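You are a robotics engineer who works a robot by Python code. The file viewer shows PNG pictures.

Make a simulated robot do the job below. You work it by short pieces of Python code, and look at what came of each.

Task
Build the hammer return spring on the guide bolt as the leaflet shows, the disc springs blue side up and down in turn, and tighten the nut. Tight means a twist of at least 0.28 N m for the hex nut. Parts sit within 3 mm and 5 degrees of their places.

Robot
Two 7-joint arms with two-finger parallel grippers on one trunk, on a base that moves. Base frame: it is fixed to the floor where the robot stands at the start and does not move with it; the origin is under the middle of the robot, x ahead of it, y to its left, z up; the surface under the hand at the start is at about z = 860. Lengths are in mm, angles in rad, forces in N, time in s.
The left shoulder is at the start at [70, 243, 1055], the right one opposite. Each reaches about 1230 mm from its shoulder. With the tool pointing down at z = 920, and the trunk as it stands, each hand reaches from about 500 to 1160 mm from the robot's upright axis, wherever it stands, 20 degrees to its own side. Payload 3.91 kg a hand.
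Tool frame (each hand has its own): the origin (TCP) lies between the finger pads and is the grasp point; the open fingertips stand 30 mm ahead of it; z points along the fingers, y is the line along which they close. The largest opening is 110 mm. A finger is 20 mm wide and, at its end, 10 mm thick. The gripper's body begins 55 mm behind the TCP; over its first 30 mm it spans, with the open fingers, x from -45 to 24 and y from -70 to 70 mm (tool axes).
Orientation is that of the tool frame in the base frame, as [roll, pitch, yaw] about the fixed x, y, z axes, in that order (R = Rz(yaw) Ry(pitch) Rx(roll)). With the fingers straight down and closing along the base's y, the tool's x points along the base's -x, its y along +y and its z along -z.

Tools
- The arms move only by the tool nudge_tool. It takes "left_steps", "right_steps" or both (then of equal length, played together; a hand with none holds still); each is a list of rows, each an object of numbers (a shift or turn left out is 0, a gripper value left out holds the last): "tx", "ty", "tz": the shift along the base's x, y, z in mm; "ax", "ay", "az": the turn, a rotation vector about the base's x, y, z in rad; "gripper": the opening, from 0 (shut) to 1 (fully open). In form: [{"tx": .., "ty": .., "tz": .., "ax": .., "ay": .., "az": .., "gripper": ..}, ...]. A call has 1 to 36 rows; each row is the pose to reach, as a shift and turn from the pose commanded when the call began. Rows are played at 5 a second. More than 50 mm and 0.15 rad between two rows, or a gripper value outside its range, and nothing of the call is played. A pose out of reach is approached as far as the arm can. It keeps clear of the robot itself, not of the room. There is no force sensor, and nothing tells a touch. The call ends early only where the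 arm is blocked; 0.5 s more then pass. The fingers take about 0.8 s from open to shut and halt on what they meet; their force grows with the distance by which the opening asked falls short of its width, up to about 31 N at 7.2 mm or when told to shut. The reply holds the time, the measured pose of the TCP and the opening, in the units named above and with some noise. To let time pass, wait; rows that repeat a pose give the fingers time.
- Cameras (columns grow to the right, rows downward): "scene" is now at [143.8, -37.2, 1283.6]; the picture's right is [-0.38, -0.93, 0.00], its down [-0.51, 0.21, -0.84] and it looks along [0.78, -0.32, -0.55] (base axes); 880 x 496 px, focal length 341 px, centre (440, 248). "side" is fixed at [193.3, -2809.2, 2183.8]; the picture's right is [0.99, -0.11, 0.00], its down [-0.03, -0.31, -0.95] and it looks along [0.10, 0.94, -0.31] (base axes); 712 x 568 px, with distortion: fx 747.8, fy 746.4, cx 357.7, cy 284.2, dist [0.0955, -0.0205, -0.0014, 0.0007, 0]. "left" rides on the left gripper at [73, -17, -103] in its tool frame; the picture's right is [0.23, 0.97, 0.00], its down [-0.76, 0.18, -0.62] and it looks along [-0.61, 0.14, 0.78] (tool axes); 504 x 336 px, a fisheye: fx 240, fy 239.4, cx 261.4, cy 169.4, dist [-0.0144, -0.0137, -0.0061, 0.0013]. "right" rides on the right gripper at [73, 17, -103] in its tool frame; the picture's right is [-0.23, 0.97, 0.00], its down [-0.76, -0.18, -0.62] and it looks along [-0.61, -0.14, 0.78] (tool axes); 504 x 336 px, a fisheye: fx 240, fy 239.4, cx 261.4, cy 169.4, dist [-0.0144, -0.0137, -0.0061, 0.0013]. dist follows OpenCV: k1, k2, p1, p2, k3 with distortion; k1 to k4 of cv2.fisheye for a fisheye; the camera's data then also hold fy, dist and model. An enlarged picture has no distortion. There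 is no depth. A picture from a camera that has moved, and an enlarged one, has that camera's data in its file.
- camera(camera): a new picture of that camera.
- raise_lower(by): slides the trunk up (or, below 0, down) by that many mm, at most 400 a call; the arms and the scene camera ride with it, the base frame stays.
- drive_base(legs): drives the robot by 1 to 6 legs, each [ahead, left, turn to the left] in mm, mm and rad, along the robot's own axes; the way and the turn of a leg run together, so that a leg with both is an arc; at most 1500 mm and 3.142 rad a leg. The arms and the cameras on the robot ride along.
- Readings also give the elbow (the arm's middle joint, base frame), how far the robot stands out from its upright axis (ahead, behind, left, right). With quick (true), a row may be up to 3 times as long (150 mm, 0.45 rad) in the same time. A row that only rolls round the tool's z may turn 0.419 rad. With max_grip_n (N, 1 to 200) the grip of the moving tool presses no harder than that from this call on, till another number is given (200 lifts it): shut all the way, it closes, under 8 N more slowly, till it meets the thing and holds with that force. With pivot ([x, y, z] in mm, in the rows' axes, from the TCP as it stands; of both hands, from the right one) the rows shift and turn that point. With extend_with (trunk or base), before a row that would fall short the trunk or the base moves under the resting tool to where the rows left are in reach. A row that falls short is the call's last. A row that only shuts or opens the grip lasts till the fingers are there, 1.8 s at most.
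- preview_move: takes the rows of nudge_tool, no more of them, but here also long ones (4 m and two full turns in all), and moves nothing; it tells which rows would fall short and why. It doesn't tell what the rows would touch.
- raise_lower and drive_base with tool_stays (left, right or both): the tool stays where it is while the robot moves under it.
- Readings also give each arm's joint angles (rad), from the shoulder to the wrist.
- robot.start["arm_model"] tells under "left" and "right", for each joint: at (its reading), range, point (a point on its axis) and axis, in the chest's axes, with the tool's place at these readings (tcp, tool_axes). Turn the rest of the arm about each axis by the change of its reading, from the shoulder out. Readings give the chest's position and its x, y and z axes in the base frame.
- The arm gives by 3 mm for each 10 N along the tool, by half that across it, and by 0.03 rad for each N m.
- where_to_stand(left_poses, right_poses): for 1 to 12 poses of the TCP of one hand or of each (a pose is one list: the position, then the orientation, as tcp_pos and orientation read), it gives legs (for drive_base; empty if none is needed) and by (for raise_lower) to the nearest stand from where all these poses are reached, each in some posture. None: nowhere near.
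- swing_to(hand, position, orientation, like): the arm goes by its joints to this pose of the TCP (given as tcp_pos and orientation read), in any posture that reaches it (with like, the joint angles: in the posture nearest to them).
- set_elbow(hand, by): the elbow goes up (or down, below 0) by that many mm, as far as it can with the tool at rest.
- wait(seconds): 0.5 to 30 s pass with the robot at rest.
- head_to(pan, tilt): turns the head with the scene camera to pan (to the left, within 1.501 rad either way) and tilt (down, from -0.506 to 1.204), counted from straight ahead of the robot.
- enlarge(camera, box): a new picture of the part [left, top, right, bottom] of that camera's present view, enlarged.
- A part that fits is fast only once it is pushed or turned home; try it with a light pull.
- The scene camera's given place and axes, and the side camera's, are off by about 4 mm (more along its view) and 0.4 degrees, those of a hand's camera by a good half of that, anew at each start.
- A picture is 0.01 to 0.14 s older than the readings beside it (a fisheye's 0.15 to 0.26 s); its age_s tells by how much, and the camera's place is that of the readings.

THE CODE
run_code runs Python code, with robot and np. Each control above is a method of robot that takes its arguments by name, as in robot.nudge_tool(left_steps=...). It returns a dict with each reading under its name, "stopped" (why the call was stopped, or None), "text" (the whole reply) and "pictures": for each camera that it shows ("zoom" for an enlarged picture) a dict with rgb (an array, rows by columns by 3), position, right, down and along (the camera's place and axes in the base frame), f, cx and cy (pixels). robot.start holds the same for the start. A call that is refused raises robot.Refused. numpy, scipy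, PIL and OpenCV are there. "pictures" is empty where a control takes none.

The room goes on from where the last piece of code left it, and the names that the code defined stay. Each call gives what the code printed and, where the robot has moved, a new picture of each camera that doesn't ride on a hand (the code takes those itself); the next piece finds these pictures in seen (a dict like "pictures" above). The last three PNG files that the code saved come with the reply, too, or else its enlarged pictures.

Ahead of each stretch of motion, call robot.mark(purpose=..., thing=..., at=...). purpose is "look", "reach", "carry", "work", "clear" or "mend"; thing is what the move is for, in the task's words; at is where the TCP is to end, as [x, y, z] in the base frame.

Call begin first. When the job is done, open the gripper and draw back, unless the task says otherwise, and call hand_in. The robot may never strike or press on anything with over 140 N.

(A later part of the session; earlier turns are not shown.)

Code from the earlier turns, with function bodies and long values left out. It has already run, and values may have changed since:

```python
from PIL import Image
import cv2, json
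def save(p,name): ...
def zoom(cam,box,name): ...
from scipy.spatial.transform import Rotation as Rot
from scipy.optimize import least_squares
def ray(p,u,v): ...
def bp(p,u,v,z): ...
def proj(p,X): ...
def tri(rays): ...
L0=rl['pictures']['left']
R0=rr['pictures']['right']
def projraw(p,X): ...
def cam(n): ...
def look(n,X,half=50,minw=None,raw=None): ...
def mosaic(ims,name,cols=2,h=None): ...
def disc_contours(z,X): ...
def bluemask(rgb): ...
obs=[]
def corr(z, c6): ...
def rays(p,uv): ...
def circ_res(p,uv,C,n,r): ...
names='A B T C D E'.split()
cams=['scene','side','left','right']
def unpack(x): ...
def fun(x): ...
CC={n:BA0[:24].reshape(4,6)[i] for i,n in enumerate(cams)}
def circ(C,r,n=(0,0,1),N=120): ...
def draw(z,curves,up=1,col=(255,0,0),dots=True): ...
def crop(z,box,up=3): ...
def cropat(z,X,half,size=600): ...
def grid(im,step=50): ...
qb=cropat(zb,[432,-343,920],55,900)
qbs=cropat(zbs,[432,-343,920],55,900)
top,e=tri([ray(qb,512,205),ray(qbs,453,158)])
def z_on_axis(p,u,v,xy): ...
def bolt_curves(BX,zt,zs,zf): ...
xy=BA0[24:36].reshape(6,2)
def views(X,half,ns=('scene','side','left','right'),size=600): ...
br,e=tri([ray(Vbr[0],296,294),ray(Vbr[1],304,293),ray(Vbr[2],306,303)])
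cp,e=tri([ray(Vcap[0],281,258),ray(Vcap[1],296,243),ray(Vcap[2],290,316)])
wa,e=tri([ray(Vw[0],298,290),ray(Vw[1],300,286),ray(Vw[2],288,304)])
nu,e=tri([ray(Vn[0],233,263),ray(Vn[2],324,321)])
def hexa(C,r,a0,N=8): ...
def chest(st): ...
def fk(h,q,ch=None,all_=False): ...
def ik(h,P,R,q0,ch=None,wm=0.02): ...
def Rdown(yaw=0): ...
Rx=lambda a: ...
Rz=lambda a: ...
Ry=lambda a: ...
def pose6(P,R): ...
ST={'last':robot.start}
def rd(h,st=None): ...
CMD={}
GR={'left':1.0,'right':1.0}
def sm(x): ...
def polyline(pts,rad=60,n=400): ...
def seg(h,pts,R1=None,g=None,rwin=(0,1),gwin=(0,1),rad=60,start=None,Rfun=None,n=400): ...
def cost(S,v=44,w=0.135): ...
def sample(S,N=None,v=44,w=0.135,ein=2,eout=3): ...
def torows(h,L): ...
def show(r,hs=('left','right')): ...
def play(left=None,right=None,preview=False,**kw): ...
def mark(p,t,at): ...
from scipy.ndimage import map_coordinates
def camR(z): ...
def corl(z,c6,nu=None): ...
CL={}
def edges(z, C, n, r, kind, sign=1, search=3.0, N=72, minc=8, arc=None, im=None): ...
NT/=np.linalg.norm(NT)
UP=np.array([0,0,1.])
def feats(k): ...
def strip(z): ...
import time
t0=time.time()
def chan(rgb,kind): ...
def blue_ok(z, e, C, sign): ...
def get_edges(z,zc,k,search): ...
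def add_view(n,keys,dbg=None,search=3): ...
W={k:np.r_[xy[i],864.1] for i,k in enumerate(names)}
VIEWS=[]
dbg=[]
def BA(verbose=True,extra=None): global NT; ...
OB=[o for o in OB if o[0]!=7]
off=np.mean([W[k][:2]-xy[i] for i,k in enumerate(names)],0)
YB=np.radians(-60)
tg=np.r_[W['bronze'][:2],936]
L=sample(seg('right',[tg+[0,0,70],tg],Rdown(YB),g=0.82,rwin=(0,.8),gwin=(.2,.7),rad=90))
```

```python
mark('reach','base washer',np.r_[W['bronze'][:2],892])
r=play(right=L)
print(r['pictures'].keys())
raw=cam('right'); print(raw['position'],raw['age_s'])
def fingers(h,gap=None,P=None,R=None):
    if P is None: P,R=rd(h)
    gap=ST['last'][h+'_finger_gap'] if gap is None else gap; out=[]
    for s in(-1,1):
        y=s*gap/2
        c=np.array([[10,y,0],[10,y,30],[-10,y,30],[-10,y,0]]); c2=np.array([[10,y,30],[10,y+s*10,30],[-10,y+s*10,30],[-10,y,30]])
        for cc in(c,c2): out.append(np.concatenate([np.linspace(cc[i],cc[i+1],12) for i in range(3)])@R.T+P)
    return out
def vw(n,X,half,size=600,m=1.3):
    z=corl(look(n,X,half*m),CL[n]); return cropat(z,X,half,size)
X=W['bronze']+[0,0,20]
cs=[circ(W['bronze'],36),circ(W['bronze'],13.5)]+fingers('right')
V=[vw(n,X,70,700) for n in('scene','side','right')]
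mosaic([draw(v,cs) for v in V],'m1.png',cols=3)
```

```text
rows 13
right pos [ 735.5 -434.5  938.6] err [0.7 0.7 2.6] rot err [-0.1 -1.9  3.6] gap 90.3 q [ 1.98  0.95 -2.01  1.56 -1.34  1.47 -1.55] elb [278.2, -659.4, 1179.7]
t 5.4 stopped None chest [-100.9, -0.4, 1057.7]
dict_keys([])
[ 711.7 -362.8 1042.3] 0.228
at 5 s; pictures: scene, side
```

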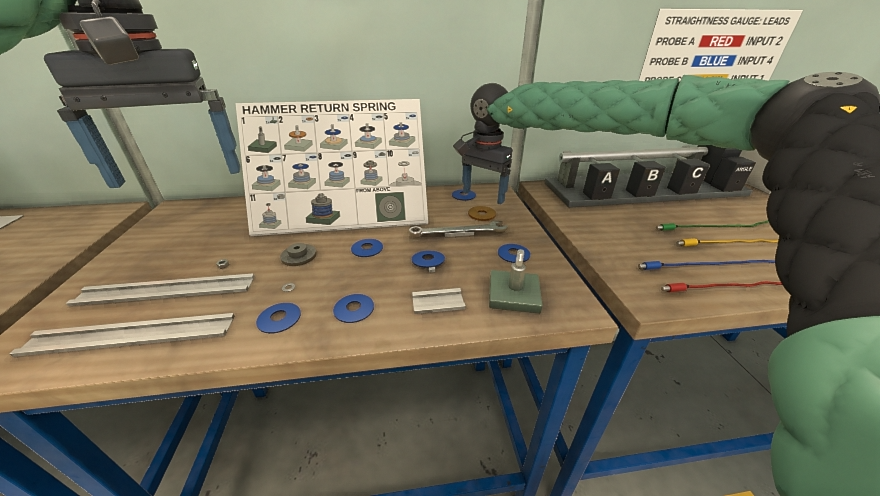

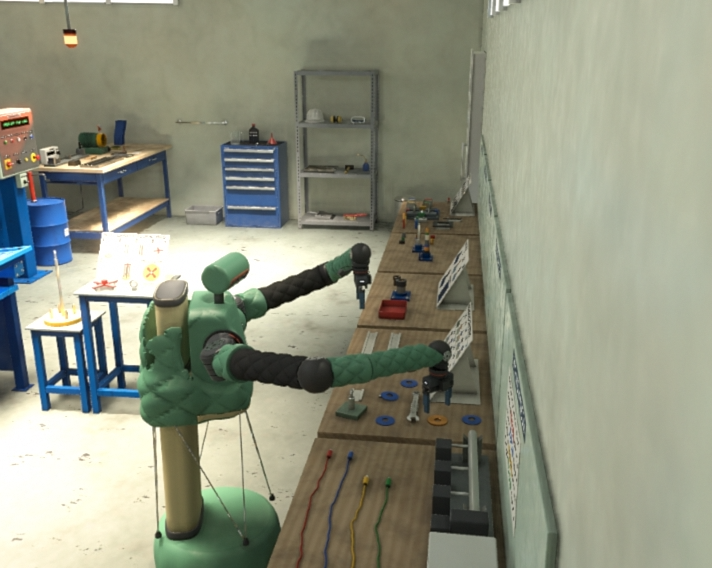

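View /workdir/runs/start0/m1.png

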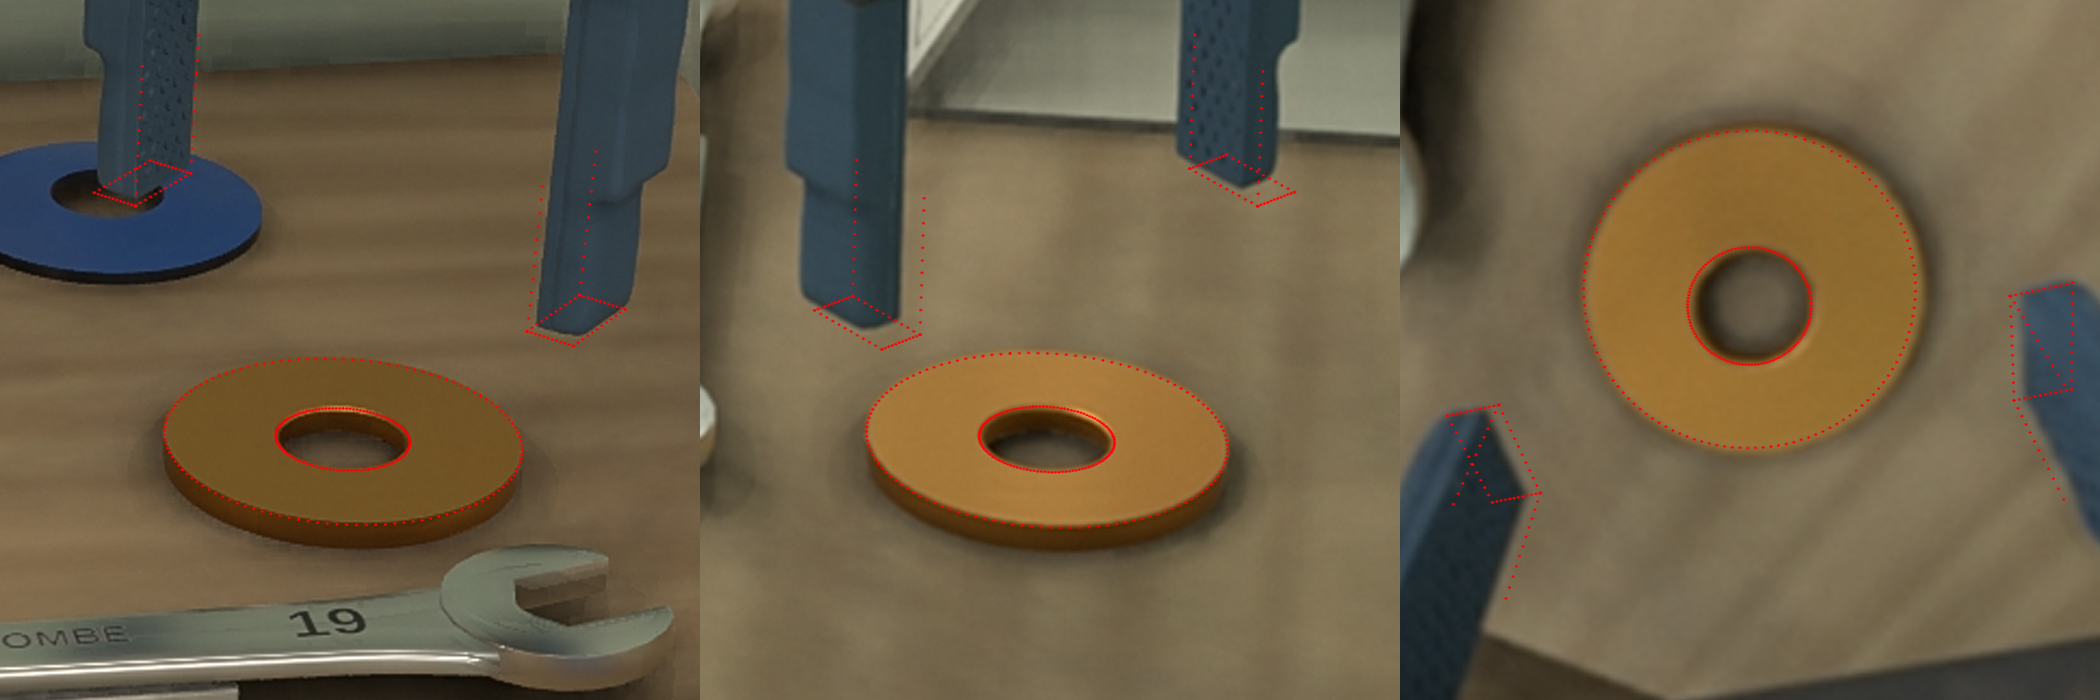

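```python
import os
fs=sorted(os.listdir('.'));print(len(fs),fs[:6],fs[-12:])
for i in range(3):
    a=cam('right');print(a['position'],a['along'],a['age_s'])
print(ST['last']['text'])
MT={'left':(np.array([73,-17,-103.]),np.array([[.23,.97,0],[-.76,.18,-.62],[-.61,.14,.78]]).T),'right':(np.array([73,17,-103.]),np.array([[-.23,.97,0],[-.76,-.18,-.62],[-.61,-.14,.78]]).T)}
for h,p,st in(('left',L0,robot.start),('right',R0,robot.start),('right',a,ST['last']),('left',cam('left'),ST['last'])):
    P,R=rd(h,st);print(h,R.T@(p['position']-P),Rot.from_matrix(R.T@camR(p)).as_rotvec())
mosaic([grid(v) for v in V],'a.png',cols=3)
```

```text
16 ['.link', '.mark', '.new', '.shown', 'a.png', 'b.png'] ['a.png', 'b.png', 'c.png', 'leaf.png', 'leaf1.png', 'leaf2.png', 'left.png', 'm1.png', 'now.json', 'pics', 'printed.txt', 'right.png']
[ 711.7 -362.8 1042.3] [ 0.1841 -0.596  -0.7816] 0.228
[ 711.7 -362.8 1042.3] [ 0.1841 -0.596  -0.7816] 0.228
[ 711.7 -362.8 1042.3] [ 0.1841 -0.596  -0.7816] 0.228
time: 5.4
left_tcp_pos: [519.0, 108.1, 1154.6]
left_orientation: [3.14, -0.003, 3.141]
left_finger_gap: 110.3
left_joint angles: [1.693, 0.656, -1.114, 1.976, -1.257, 2.009, -1.73]
left_elbow: [403.2, 546.5, 1130.8]
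right_tcp_pos: [735.5, -434.5, 938.6]
right_orientation: [3.14, 0.001, 2.098]
right_finger_gap: 90.3
right_joint angles: [1.977, 0.946, -2.009, 1.557, -1.344, 1.466, -1.55]
right_elbow: [278.2, -659.4, 1179.7]
right joints allow a turn about the tool's z of: [4.538, -1.396]
trunk travel left (down, up): [-500.0, 440.0]
robot x, y, heading: [-114.0, -2.5, -0.001]
stands out: [908.0, 270.0, 636.0, 756.0]
chest position: [-100.9, -0.4, 1057.7]
chest axes: [[1.0, -0.0001, -0.0097], [0.0001, 1.0, 0.0017], [0.0097, -0.0017, 1.0]]
head pan, tilt: [-0.386, 0.571]
left [  72.3908  -17.0828 -100.4828] [-0.5676 -0.4503  1.2854]
right [  72.8891   18.3823 -102.7109] [-0.4779 -0.6018  1.7253]
right [  73.8349   15.6705 -103.7491] [-0.4781 -0.6031  1.7237]
left [  72.494   -18.581  -101.6127] [-0.5682 -0.4488  1.287 ]
at 5 s; pictures: none, as the robot has not moved
```

```python
dbg=[]
print(cam('left')['position'],cam('scene')['position'])
for n in ('scene','left','right'): add_view(n,names,dbg,search=4)
BA()
mosaic(dbg,'a.png',cols=5,h=200)
mosaic([grid(v) for v in V[:2]],'b.png',cols=2)
raw=cam('right'); Image.fromarray(raw['rgb']).resize((1008,672),Image.LANCZOS).save('c.png')
```

```text
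[ 446.8   89.4 1256.4] [  34.6  -35.9 1285.5]
[[-1.5191 -0.5775  4.8155 -0.0065 -0.0033 -0.0037]
 [-1.4153 -1.5183 -0.8479 -0.0007 -0.0011  0.0011]
 [ 0.3367  0.236  -1.0551  0.0014  0.0013 -0.0024]
 [-0.5283 -0.5955  1.5782  0.0005 -0.0002 -0.0013]]
{'A': array([ 859.25, -441.27,  863.55]), 'B': array([ 547.8 , -415.26,  863.55]), 'T': array([ 591.16, -231.97,  867.77]), 'C': array([ 686.34, -122.08,  863.55]), 'D': array([504.81, -60.86, 863.55]), 'E': array([528.46,  61.73, 863.55])}
[863.5524  34.977   12.7566   3.0334 867.7659   0.1215  -0.0235] rms 0.20755851756874832 sd [1.7089 1.4414] 1.7422036911025478
scene [-0.06  0.1   0.01  0.02  0.11  0.05]
side [ 0. -0. -0. -0. -0. -0.]
left [-0.13 -0.26  0.11 -0.96  0.21 -0.36]
right [-0.   -0.03 -0.05 -0.08  0.07  0.09]
scene [ 0.12 -0.07 -0.02  0.03  0.05  0.07]
side [-0.  0.  0.  0.  0.  0.]
left [ 1.11 -0.17 -1.77  0.36 -0.03  0.85]
right [ 0. -0.  0. -0.  0.  0.]
scene [-0.02 -0.02  0.   -0.02  0.01  0.05]
left [-0.35  1.41  0.52  0.3  -0.04 -0.06]
right [0. 0. 0. 0. 0. 0.]
at 5 s; pictures: a.png, b.png, c.png
```

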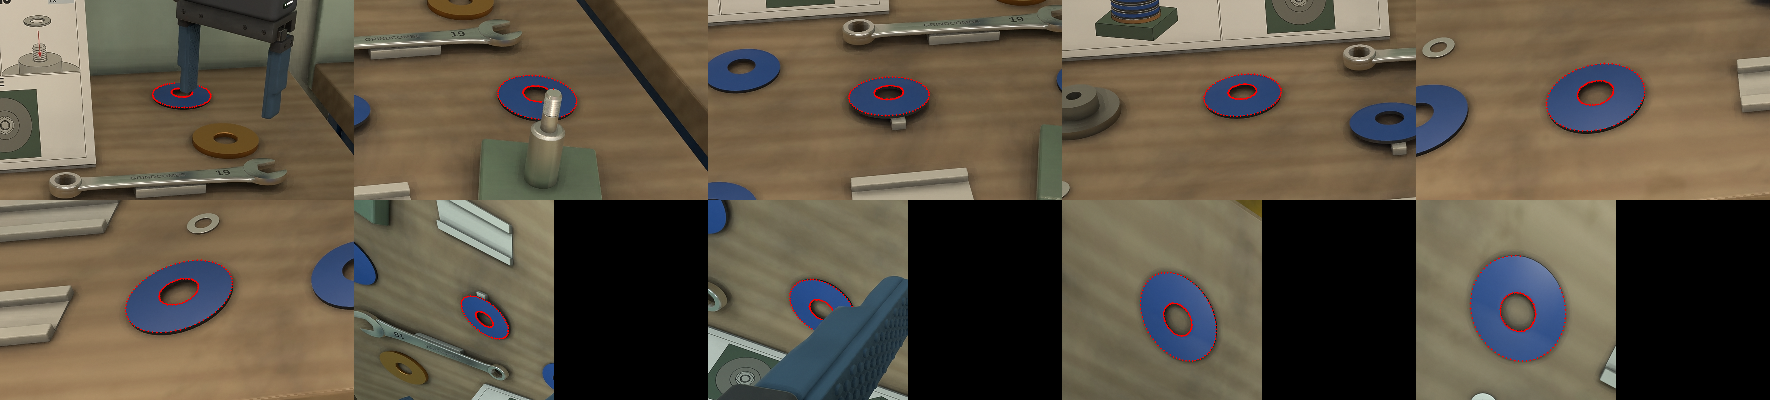

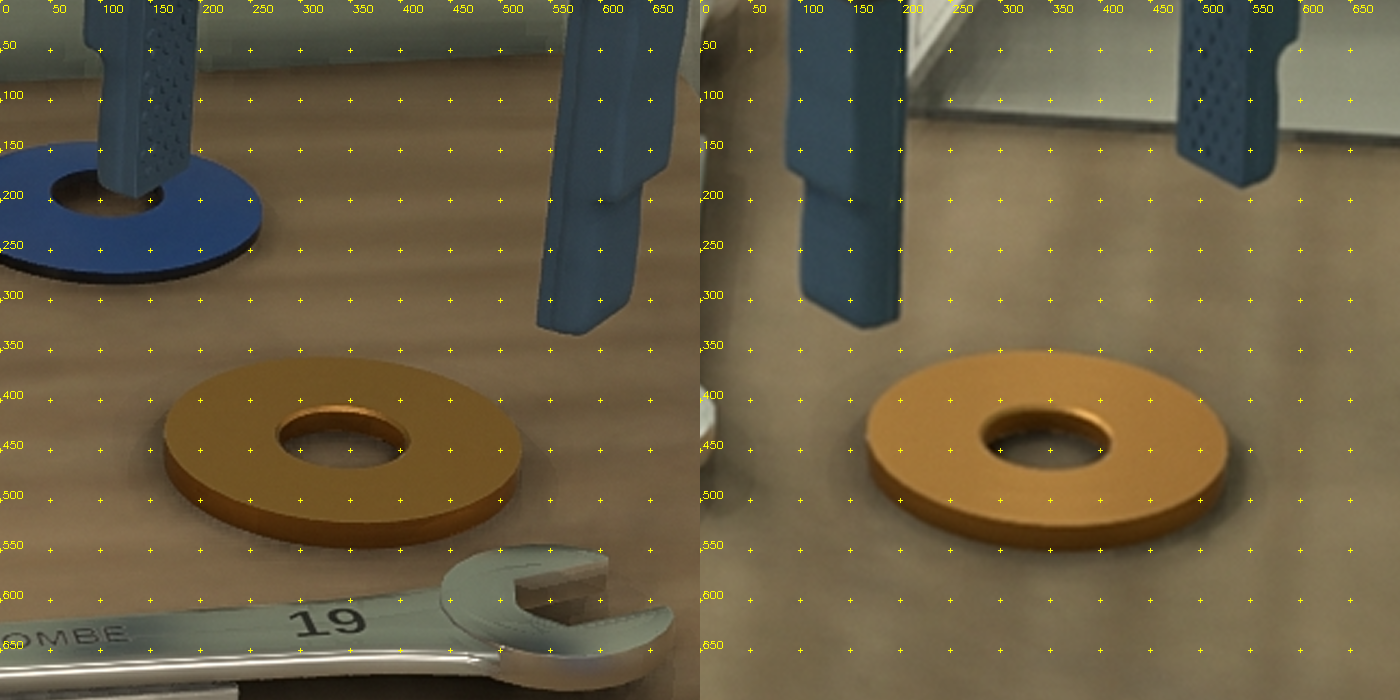

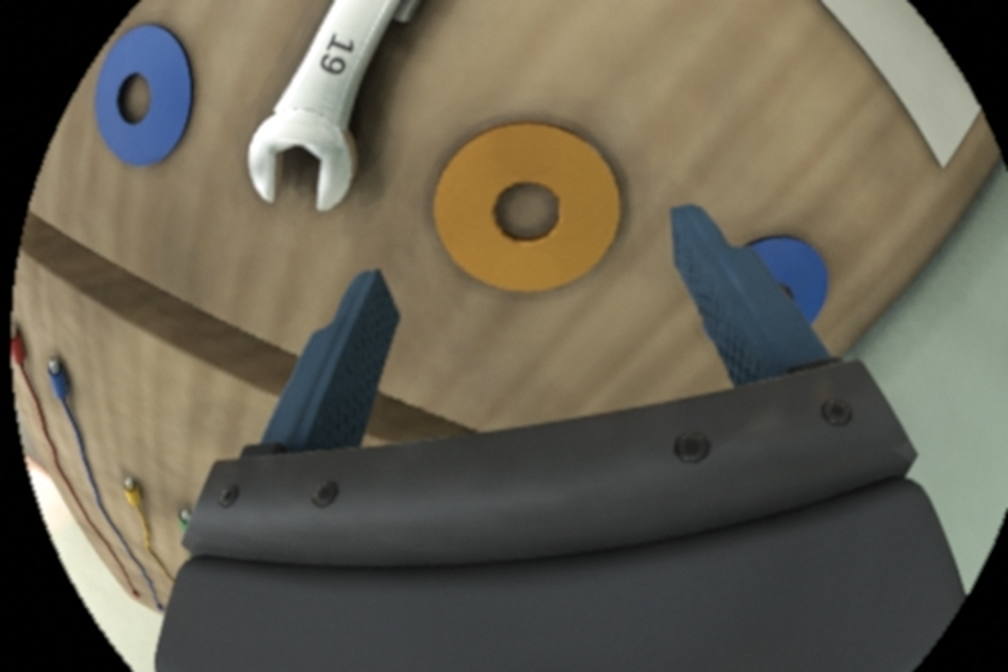

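```python
P,R=rd('right')
pts=[]
for a,b in(((137,197),(477,153)),((189,168),(543,187)),((578,334),(101,292)),((630,298),(163,329))):
    X,e=tri([ray(V[0],*a),ray(V[1],*b)]); pts.append(X); print(X.round(1),np.round(e,2),'tool',(R.T@(X-P)).round(1))
X,e=tri([ray(V[0],343,437),ray(V[1],346,439)]);print('bronze',X,e)
print(W['bronze'])
```

```text
[ 767.  -402.2  911.8] [0.01 0.01] tool [12.1 43.5 26.8]
[ 776.8 -418.3  911.7] [0.33 0.33] tool [-6.8 43.8 27. ]
[ 680.2 -452.7  912.3] [0.08 0.08] tool [ 12.1 -57.   26.2]
[ 689.4 -469.5  912.6] [0.16 0.16] tool [ -7.  -57.4  25.9]
bronze [ 734.7113 -435.2554  867.1355] [np.float64(0.19494089121255007), np.float64(0.1949408912118662)]
[ 734.7904 -435.1671  866.8505]
at 5 s; pictures: none, as the robot has not moved
```

```python
def zc(n,X,half): return corl(look(n,X,half),CL[n])
def rect(z,C,zs,ss):
    v=np.array(C[:2])-z['position'][:2]; v/=np.linalg.norm(v); lat=np.array([v[1],-v[0],0])
    S,Zz=np.meshgrid(ss,zs); X=np.r_[C[:2],0]+S[...,None]*lat+Zz[...,None]*UP
    uv=(proj(z,X.reshape(-1,3))-0.5).reshape(*S.shape,2).astype(np.float32)
    return cv2.remap(z['rgb'],uv[...,0],uv[...,1],cv2.INTER_CUBIC),lat
def sil(z,C,z0,z1,r,win=1.6):
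    ss=np.arange(-r-5,r+5,0.05); im,lat=rect(z,C,np.linspace(z0,z1,40),ss)
    pr=im.astype(float).mean(0); g=np.linalg.norm(np.gradient(pr,axis=0),axis=1); g=np.convolve(g,np.ones(5)/5,'same'); out=[]
    for sgn in(-1,1):
        m=np.abs(ss-sgn*r)<win; gg=g*m; w=np.maximum(gg-0.6*gg.max(),0); out.append((w@ss)/w.sum())
    return out,lat
def show_rect(zs_,C,z0,z1,half,lines=(),hl=(),ppm=8):
    ims=[]
    for z in zs_:
        im,_=rect(z,C,np.arange(z1,z0,-1/ppm),np.arange(-half,half,1/ppm))
        for s in lines:
            for sg in(-1,1): im[::6,int(round((half+sg*s)*ppm))]=(255,0,0)
        for h in hl: im[int(round((z1-h)*ppm)),::6]=(255,255,0)
        ims.append(im)
    return ims
Zs=[zc(n,[431,-343,920],55) for n in('scene','side')]
top,e=tri([ray(corl(dict(qb,**{k:robot.start['pictures']['scene'][k] for k in('position','right','down','along')}),CL['scene']),512,205),ray(corl(dict(qbs,**{k:robot.start['pictures']['side'][k] for k in('position','right','down','along')}),CL['side']),453,158)]);print(top,e)
for (z0,z1,r) in((885,900,12.4),(905,922,12.4),(934,941,5.9),(944,955,5.9)):
    A=[];b=[]
    for z in Zs:
        (l,rr),lat=sil(z,top,z0,z1,r); A.append(lat[:2]);b.append((l+rr)/2); print(z['cam'],round(l,2),round(rr,2),'dia',round(rr-l,2),end=' | ')
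    print((top[:2]+np.linalg.solve(A,b)).round(2))
mosaic(show_rect(Zs,top,870,970,25,lines=(6,12.4),hl=(top[2],top[2]-31,top[2]-78)),'a.png')
```

```text
[ 432.267  -343.1447  958.6241] [np.float64(0.02338633929096355), np.float64(0.023386339290783403)]
scene -12.39 12.36 dia 24.76 | side -12.21 12.47 dia 24.68 | [ 432.39 -343.22]
scene -12.44 12.09 dia 24.53 | side -12.53 12.18 dia 24.71 | [ 432.13 -342.81]
scene -5.86 5.76 dia 11.62 | side -6.36 5.85 dia 12.22 | [ 432.04 -342.9 ]
scene -5.96 5.85 dia 11.82 | side -5.41 6.29 dia 11.7 | [ 432.69 -343.4 ]
at 5 s; pictures: a.png
```

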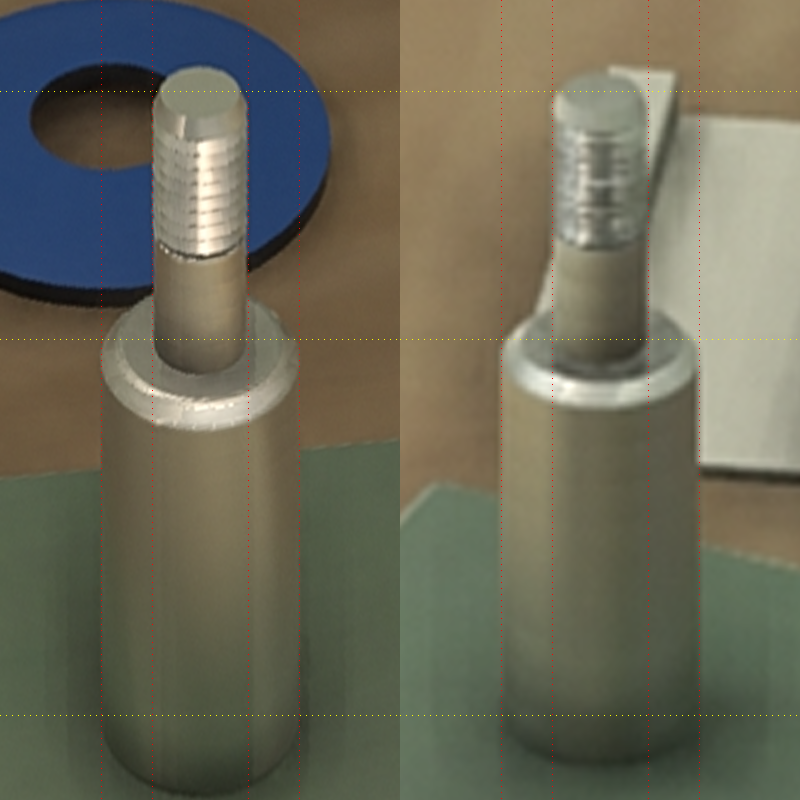

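```python
W['bolt']=np.array([432.25,-343.05,958.6]); ZT=860.75
tg=CMD['right'][0]+[2.1,-2.1,-48.7]
L=sample(seg('right',[tg]),v=22,ein=1,eout=2)
L+=[(L[-1][0],L[-1][1],62/110)]
r=play(right=L)
V=[vw(n,W['bronze']+[0,0,5],55,600) for n in('scene','side','right')]
mosaic(V,'a.png',cols=3)
```

```text
rows 5
right pos [ 737.4 -436.6  889.1] err [0.5 0.7 1.8] rot err [ 1.7 -0.9  3.6] gap 69.5 q [ 1.92  0.95 -2.01  1.56 -1.38  1.41 -1.54] elb [286.1, -664.4, 1158.9]
t 6.9 stopped None chest [-100.8, -0.4, 1057.7]
at 7 s; pictures: scene, side, a.png
```

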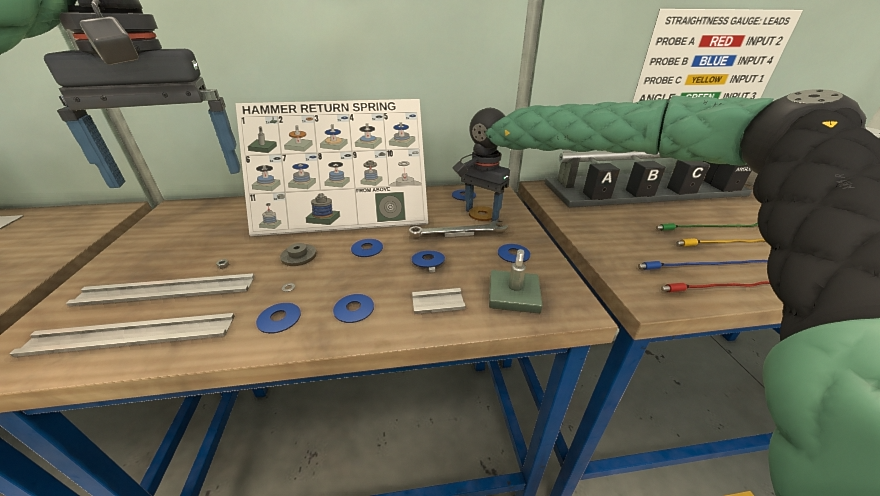

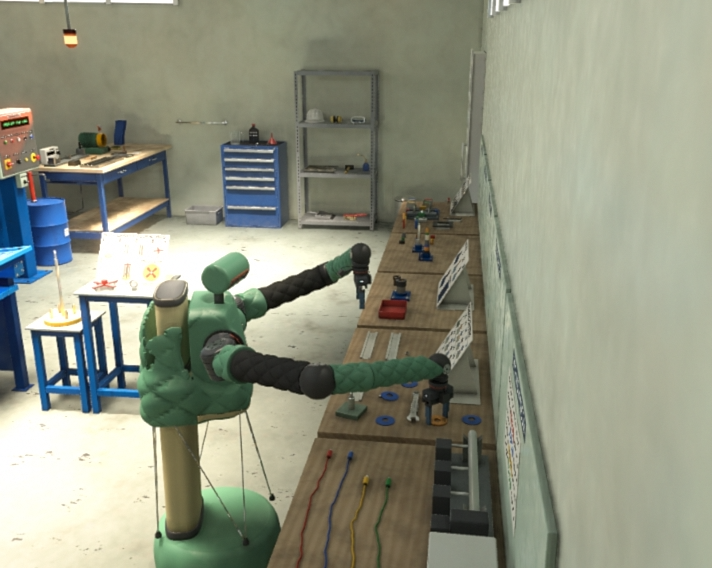

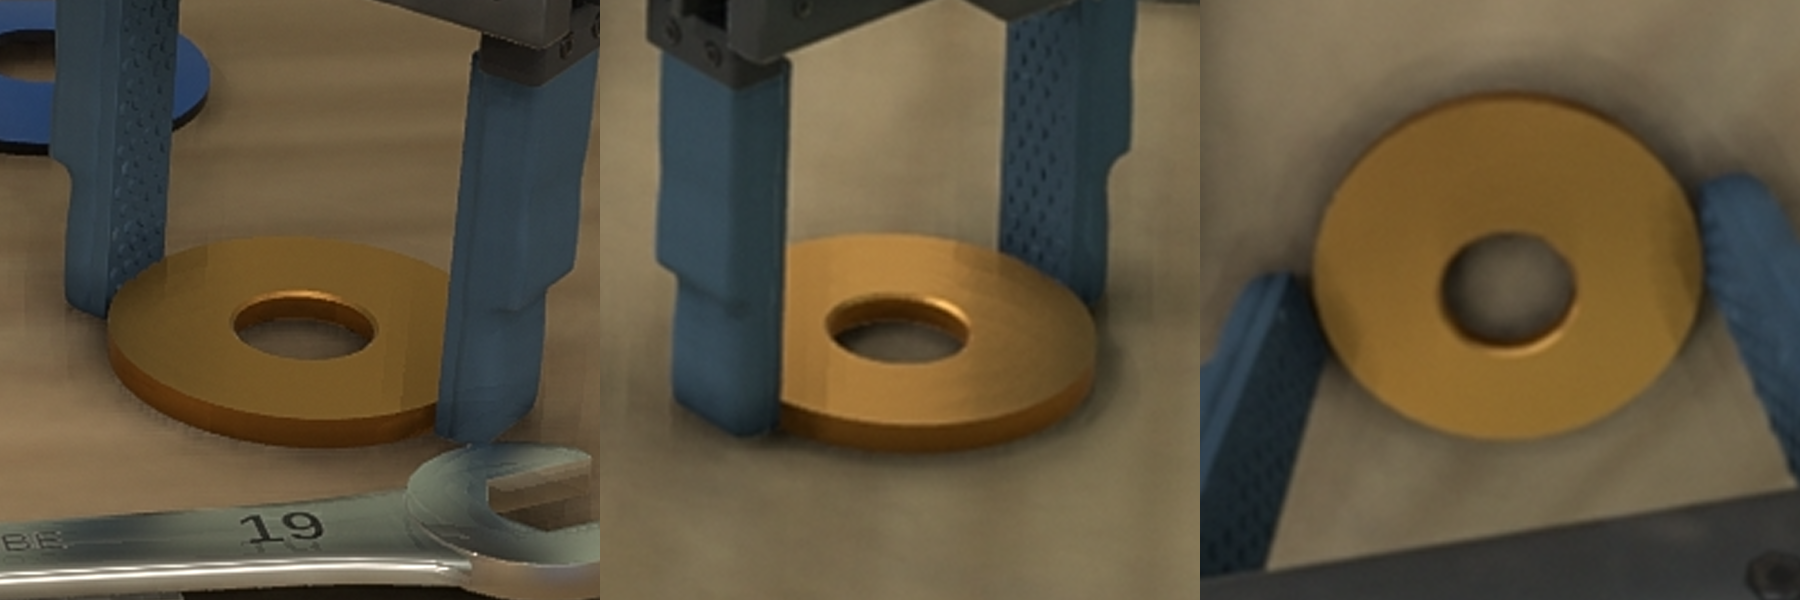

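```python
OFF={'right':np.array([-2.2,1.8,4.9]),'left':np.zeros(3)}   # seen TCP minus commanded TCP
def seen_pose(h): return CMD[h][0]+OFF[h],CMD[h][1]
def hit_box(o,X,P,R,lo,hi):
    o_=(o-P)@R; d=(X-o)@R
    with np.errstate(divide='ignore',invalid='ignore'):
        t0=(np.array(lo)-o_)/d;t1=(np.array(hi)-o_)/d
    a=np.minimum(t0,t1).max(1);b=np.maximum(t0,t1).min(1)
    return (a<b)&(a<1)&(b>0)
def hit_cyl(o,X,c,r,z0,z1):
    d=X-o; f=o[:2]-c[:2]; a=(d[:,:2]**2).sum(1); b=d[:,:2]@f; cc=f@f-r*r; D=b*b-a*cc; s=np.sqrt(np.maximum(D,0))
    ta,tb=(-b-s)/a,(-b+s)/a; za=(z1-o[2])/d[:,2]; zb=(z0-o[2])/d[:,2]
    lo=np.maximum(ta,np.minimum(za,zb));hi=np.minimum(tb,np.maximum(za,zb))
    return (D>0)&(lo<hi)&(lo<0.9995)
def occluded(z,X,m=1.5,bolt=True):
    o=np.array(z['position']); oc=np.zeros(len(X),bool)
    for h in('left','right'):
        P,R=seen_pose(h); g=ST['last'][h+'_finger_gap']/2
        for s in(-1,1):
            y0,y1=sorted([s*(g-m),s*(g+11+m)]); oc|=hit_box(o,X,P,R,[-10-m,y0,0],[10+m,y1,30+m])
            y0,y1=sorted([s*(g-m),s*(g+17+m)]); oc|=hit_box(o,X,P,R,[-11-m,y0,-56],[11+m,y1,6])
        oc|=hit_box(o,X,P,R,[-45,-72,-130],[26,72,-54])
    if bolt:
        B=W['bolt']; oc|=hit_cyl(o,X,B,6.6,920,B[2]+.5)|hit_cyl(o,X,B,12.6,880,B[2]-31)
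    return oc
def gedges(z,pts,vis,search,minc=2.0):
    if '_f' not in z: z['_f']=cv2.GaussianBlur(z['rgb'].astype(np.float32),(0,0),0.7)
    f=z['_f'];H,Wd=f.shape[:2]; uv=proj(z,pts); t=np.roll(uv,-1,0)-np.roll(uv,1,0); t/=np.linalg.norm(t,axis=1)[:,None]
    nn=np.stack([t[:,1],-t[:,0]],1); sc=z['f']/((pts.mean(0)-z['position'])@z['along']); w=max(search*sc,2.5); ts=np.arange(-w-3,w+3.01,0.25); out=[]
    for p,q,tt,ok in zip(uv,nn,t,vis):
        if not ok: continue
        Pp=p+ts[:,None]*q-0.5
        if Pp.min()<2 or Pp[:,0].max()>Wd-3 or Pp[:,1].max()>H-3: continue
        G=(Pp[None]+np.array([-1.5,0,1.5])[:,None,None]*tt).astype(np.float32)
        v=cv2.remap(f,G[...,0],G[...,1],cv2.INTER_LINEAR).mean(0)
        g=np.linalg.norm(np.gradient(v,axis=0),axis=1)*4; g=np.convolve(g,np.ones(5)/5,'same')
        gw=g*np.exp(-0.5*(ts/w)**2*2)*(np.abs(ts)<=w); i=np.argmax(gw)
        while 0<i<len(g)-1 and max(g[i-1],g[i+1])>g[i]: i+=1 if g[i+1]>g[i-1] else -1
        if g[i]<minc or abs(ts[i])>w: continue
        a=i;b=i
        while a>0 and 0.7*g[i]<g[a-1]<=g[a]: a-=1
        while b<len(g)-1 and 0.7*g[i]<g[b+1]<=g[b]: b+=1
        ww=g[a:b+1]-0.7*g[i]; out.append(p+q*(ww@ts[a:b+1])/ww.sum())
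    return np.array(out).reshape(-1,2)
# models: (radius, height along the axis from the reference, which part is seen)
MOD={'bronze':[(36,0,'all'),(36,-5.8,'near'),(13.5,0,'all')],
     'up':[(35,0,'all'),(35,-2.8,'near'),(12.75,3,'all')],
     'down':[(35,0,'all'),(35,-2.8,'near'),(12.75,-3,'all')],
     'cap':[(19,0,'all'),(6.5,0,'all'),(36,-14,'near'),(36,-22,'near')],
     'washer':[(12,0,'all'),(6.5,0,'all')]}
def basis(n):
    a=np.cross(n,[1,0,0] if abs(n[0])<.9 else [0,1,0]);a/=np.linalg.norm(a);return a,np.cross(n,a)
def model_pts(z,mod,C,n,occ=True,N=90):
    out=[]
    for r,dz,w in mod:
        c=C+n*dz; pts=circ(c,r,n,N+1)[:-1]; v=z['position']-c; v/=np.linalg.norm(v); fc=(pts-c)@v/r
        vis=np.ones(N,bool) if w=='all' else (fc>0.1 if w=='near' else fc<-0.1)
        if occ: vis&=~occluded(z,pts)
        out.append((r,dz,pts,vis))
    return out
def fit_ring(zs_,mod,C0,n0=UP,search=(2.5,1.5,.9,.7),tilt=True,coarse=4,name=None,half=50,occ=True,fixz=None):
    mod=MOD[mod] if isinstance(mod,str) else mod; C=np.array(C0,float);n=np.array(n0,float)
    if coarse:
        D=[]
        for z in zs_:
            f=cv2.GaussianBlur(z['rgb'].astype(np.float32),(0,0),1.2)
            gx=cv2.Sobel(f,cv2.CV_32F,1,0)/8;gy=cv2.Sobel(f,cv2.CV_32F,0,1)/8
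            mp=model_pts(z,mod,C,n,occ,60); Pp=np.concatenate([p[v] for _,_,p,v in mp]); T=[]
            for _,_,p,v in mp:
                uv=proj(z,p);t=np.roll(uv,-1,0)-np.roll(uv,1,0);t/=np.linalg.norm(t,axis=1)[:,None];T.append(t[v])
            D.append((z,gx,gy,Pp,np.concatenate(T)))
        rr=np.arange(-coarse,coarse+.01,0.67); G=np.stack(np.meshgrid(rr,rr,rr if fixz is None else [0]),-1).reshape(-1,3); sc=np.zeros(len(G))
        for z,gx,gy,Pp,T in D:
            if len(Pp)==0: continue
            uv=(proj(z,(G[:,None]+Pp[None]).reshape(-1,3))-.5).reshape(len(G),-1,2).astype(np.float32)
            a=cv2.remap(gx,uv[...,0],uv[...,1],cv2.INTER_LINEAR);b=cv2.remap(gy,uv[...,0],uv[...,1],cv2.INTER_LINEAR)
            sc+=np.sqrt(np.linalg.norm(a*T[None,:,1:2]-b*T[None,:,0:1],axis=2)).mean(1)
        C=C+G[np.argmax(sc)]
    for s_ in search:
        E=[(z,r,dz,gedges(z,p,v,s_)) for z in zs_ for r,dz,p,v in model_pts(z,mod,C,n,occ)]; E=[e for e in E if len(e[3])>3]
        a,b=basis(n)
        def un(x): nn=n+a*x[3]+b*x[4]; return C+x[:3],nn/np.linalg.norm(nn)
        def fun(x):
            c,nn=un(x); o=[circ_res(z,e,c+nn*dz,nn,r)/(0.25 if z['cam']=='side' else 0.15) for z,r,dz,e in E]
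            o.append((nn-n0)/(0.1 if tilt else 1e-5)); o.append([(c[2]-fixz)/0.01 if fixz is not None else 0]); return np.concatenate(o)
        s=least_squares(fun,np.zeros(5),loss='cauchy',x_scale=[1,1,1,.03,.03]); C,n=un(s.x)
    print('fit',C.round(2),'axis',n.round(3),'pts',len(s.fun),'med',np.median(np.abs(s.fun)).round(2))
    if name:
        ims=[]
        for z in zs_:
            q=cropat({k:v for k,v in z.items() if k!='_f'},C,half,600); ims.append(draw(q,[p[v] for _,_,p,v in model_pts(z,mod,C,n,occ) if v.any()]))
        mosaic(ims,name,cols=len(ims))
    return C,n
def fixed(X,half=60): return [zc(n,X,half) for n in('scene','side')]
C,n=fit_ring(fixed(W['bronze']),'bronze',[735.3,-435.7,866.5],name='a.png')
HOLD=C-CMD['right'][0]; print('held minus commanded',HOLD)
zr=zc('right',C,50); C2,n2=fit_ring([zr],'bronze',C,name='b.png',tilt=False); print(C2-C)
```

```text
fit [ 734.52 -436.33  866.6 ] axis [0.001 0.001 1.   ] pts 348 med 0.47
held minus commanded [ -2.3706   0.9402 -20.6958]
fit [ 736.56 -435.99  868.55] axis [ 0. -0.  1.] pts 186 med 0.61
[2.0445 0.3353 1.9495]
at 7 s; pictures: a.png, b.png
```

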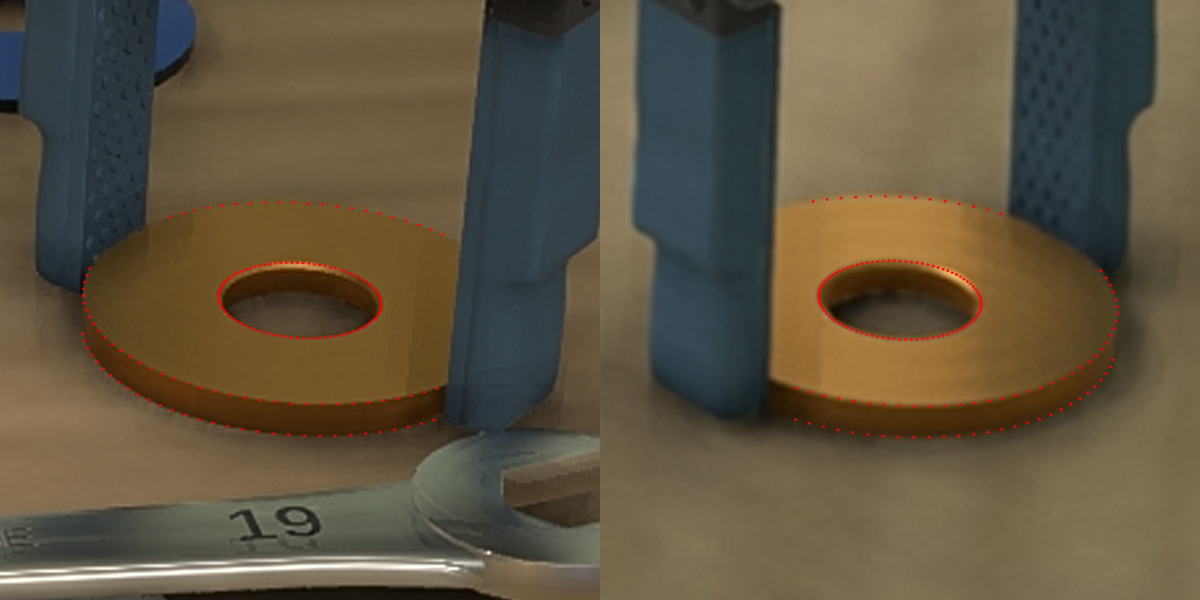

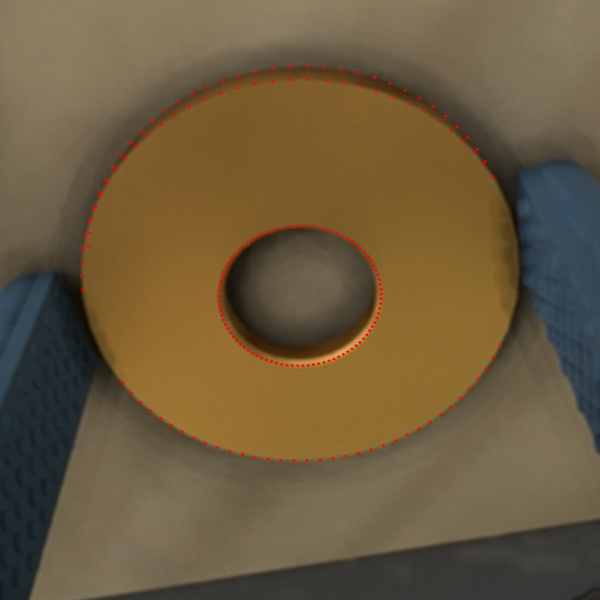

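```python
def carry_rows(h,hold,zref,zcross,R1=None,lift=50,xy=None,rwin=(.1,.7),v=44):
    # hold: reference point of the part minus commanded TCP; zref: its height at the stop
    xy=W['bolt'][:2] if xy is None else xy
    end=np.r_[xy,zref]-hold; over=np.r_[xy,zcross]-hold; P0=CMD[h][0]
    up=P0+[0,0,lift]+np.r_[(over-P0)[:2]*0.05,0]; mid=np.r_[over[:2]+(P0-over)[:2]/np.linalg.norm((P0-over)[:2])*75,over[2]]
    return sample(seg(h,[up,mid,over,end],R1,rad=[45,60,28],rwin=rwin),v=v,ein=2,eout=5)
L=carry_rows('right',HOLD,940,1002)
print(np.array([l[0]+HOLD for l in L]).round(1))
mark('carry','base washer',np.r_[W['bolt'][:2],911])
r=play(right=L)
C,n=fit_ring(fixed(CMD['right'][0]+HOLD),'bronze',CMD['right'][0]+HOLD,name='a.png'); print('off axis',(C-W['bolt'])[:2])
save(vw('right',C,50),'b.png')
```

```text
[[ 730.2 -435.   880.4]
 [ 716.4 -430.7  905.4]
 [ 683.2 -420.5  930.8]
 [ 644.4 -408.5  946.3]
 [ 605.6 -396.5  961.7]
 [ 566.7 -384.5  977.1]
 [ 527.5 -372.4  991.4]
 [ 486.9 -359.9 1000.7]
 [ 452.4 -349.3 1001.5]
 [ 433.2 -343.3  983.4]
 [ 432.2 -343.   961.7]
 [ 432.2 -343.   947.2]
 [ 432.2 -343.   940. ]]
rows 13
right pos [ 434.3 -344.2  962.9] err [-0.3 -0.2  2.2] rot err [0.6 1.  3.6] gap 69.1 q [ 2.15  1.26 -1.98  2.31 -1.35  1.56 -1.08] elb [129.7, -745.6, 1154.0]
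t 10.0 stopped None chest [-102.7, -2.1, 1054.0]
fit [ 432.43 -344.2   939.63] axis [0.002 0.004 1.   ] pts 324 med 0.85
off axis [ 0.1772 -1.1465]
at 10 s; pictures: scene, side, a.png, b.png
```

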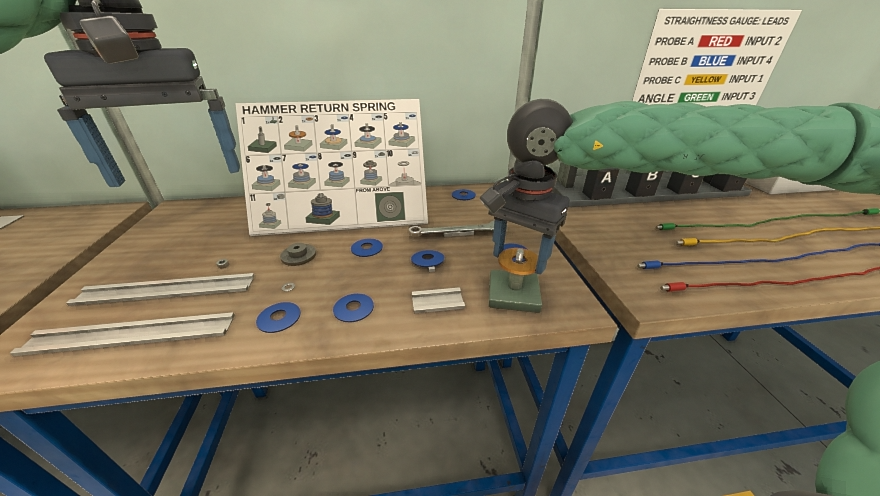

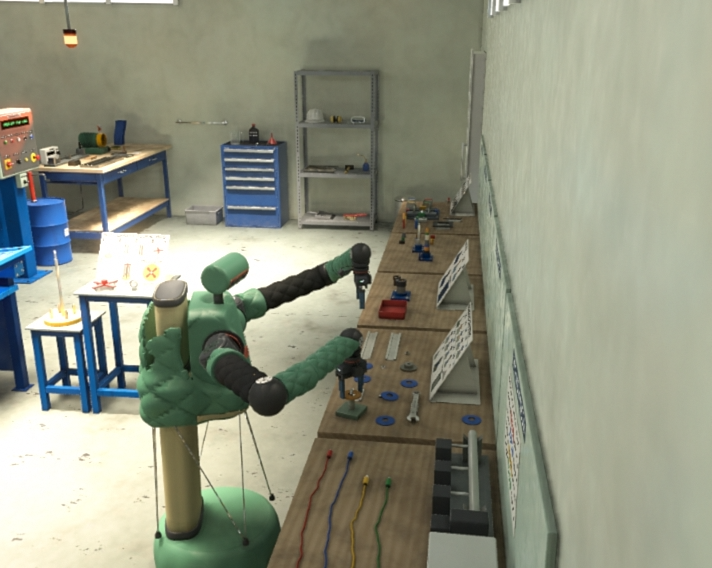

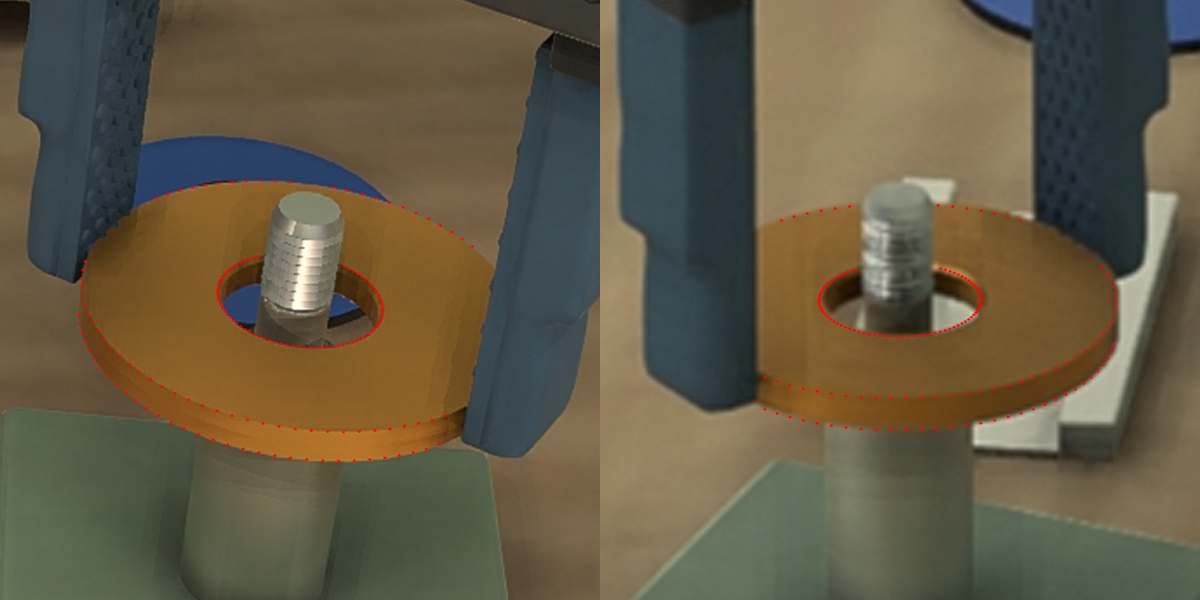

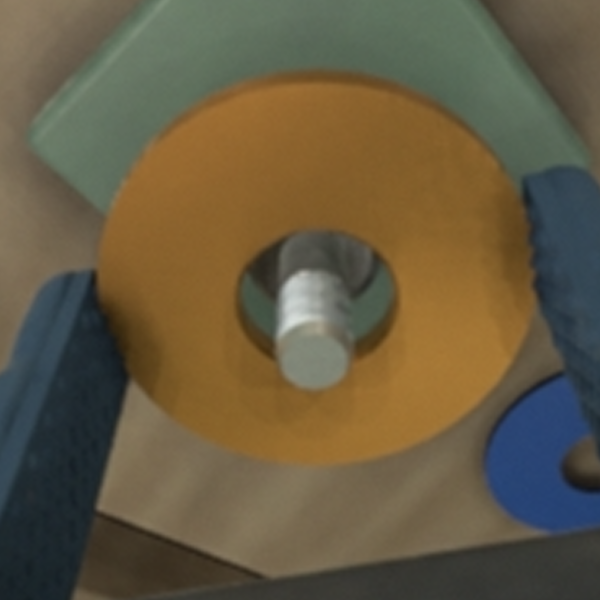

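```python
def stud(zs_,name=None):
    B=W['bolt']; Wb=W['bolt'].copy()
    c,_=fit_ring(zs_,[(5.0,0,'all')],B,search=(1.0,.7,.6),tilt=False,coarse=0,occ=False,name=name,half=12)
    return c
F=fixed(C); b=stud(F,'a.png'); print(b-W['bolt'])
for z in F:
    (l,rr),lat=sil(z,W['bolt'],947,956,5.9,1.2); print(z['cam'],l,rr,(l+rr)/2,'ring lateral',(C-W['bolt'])@lat)
```

```text
fit [ 432.4  -343.06  958.35] axis [0. 0. 1.] pts 182 med 0.4
[ 0.1526 -0.0069 -0.2478]
scene -5.914916116149351 5.893120749691333 -0.010897683229009303 ring lateral 0.7967862531522517
side -5.8208158344281955 5.924479895987381 0.05183203077959275 ring lateral 0.28760391417937115
at 10 s; pictures: a.png
```

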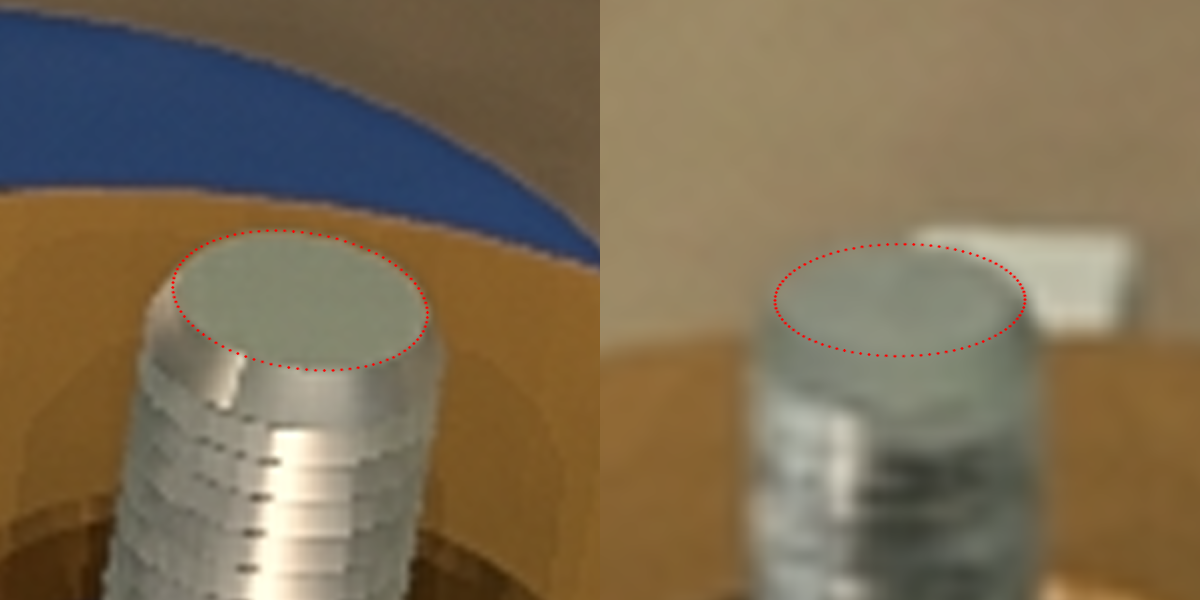

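```python
def lower_rows(h,C,zend,B=None,R=None,first=3.0,v=11):
    B=W['bolt'][:2]+[.05,0] if B is None else B
    d=np.r_[B[:2]-C[:2],0]; P0,R0=CMD[h]; R=R0 if R is None else R; tot=C[2]-zend
    steps=[first,first+4]; 
    n=max(1,int(np.ceil((tot-steps[-1]-2)/v))) if tot>steps[-1]+3 else 0
    zs=[s for s in steps if s<tot-1]+(list(np.linspace(steps[-1],tot-2,n+1)[1:]) if n else [])+[tot]
    return [(P0+d-[0,0,s],R,GR[h]) for s in zs]
L=lower_rows('right',C,886.9)
r=play(right=L)
HOLD=HOLD
C,n=fit_ring(fixed([432,-343,887]),'bronze',[432.3,-343,887],name='a.png'); print('off axis',(C-W['bolt'])[:2], 'held-cmd',C-CMD['right'][0])
```

```text
rows 7
right pos [ 435.6 -342.8  910.9] err [1.1 0.  2.9] rot err [ 1.7 -0.9  3.6] gap 69.1 q [ 2.11  1.26 -2.05  2.33 -1.44  1.49 -1.07] elb [133.5, -748.5, 1140.7]
t 11.7 stopped None chest [-103.2, -1.9, 1053.7]
fit [ 433.31 -344.02  888.02] axis [ 0.029 -0.031  0.999] pts 244 med 0.41
off axis [ 1.0615 -0.9748] held-cmd [ -1.1818  -1.1811 -19.9386]
at 12 s; pictures: scene, side, a.png
```

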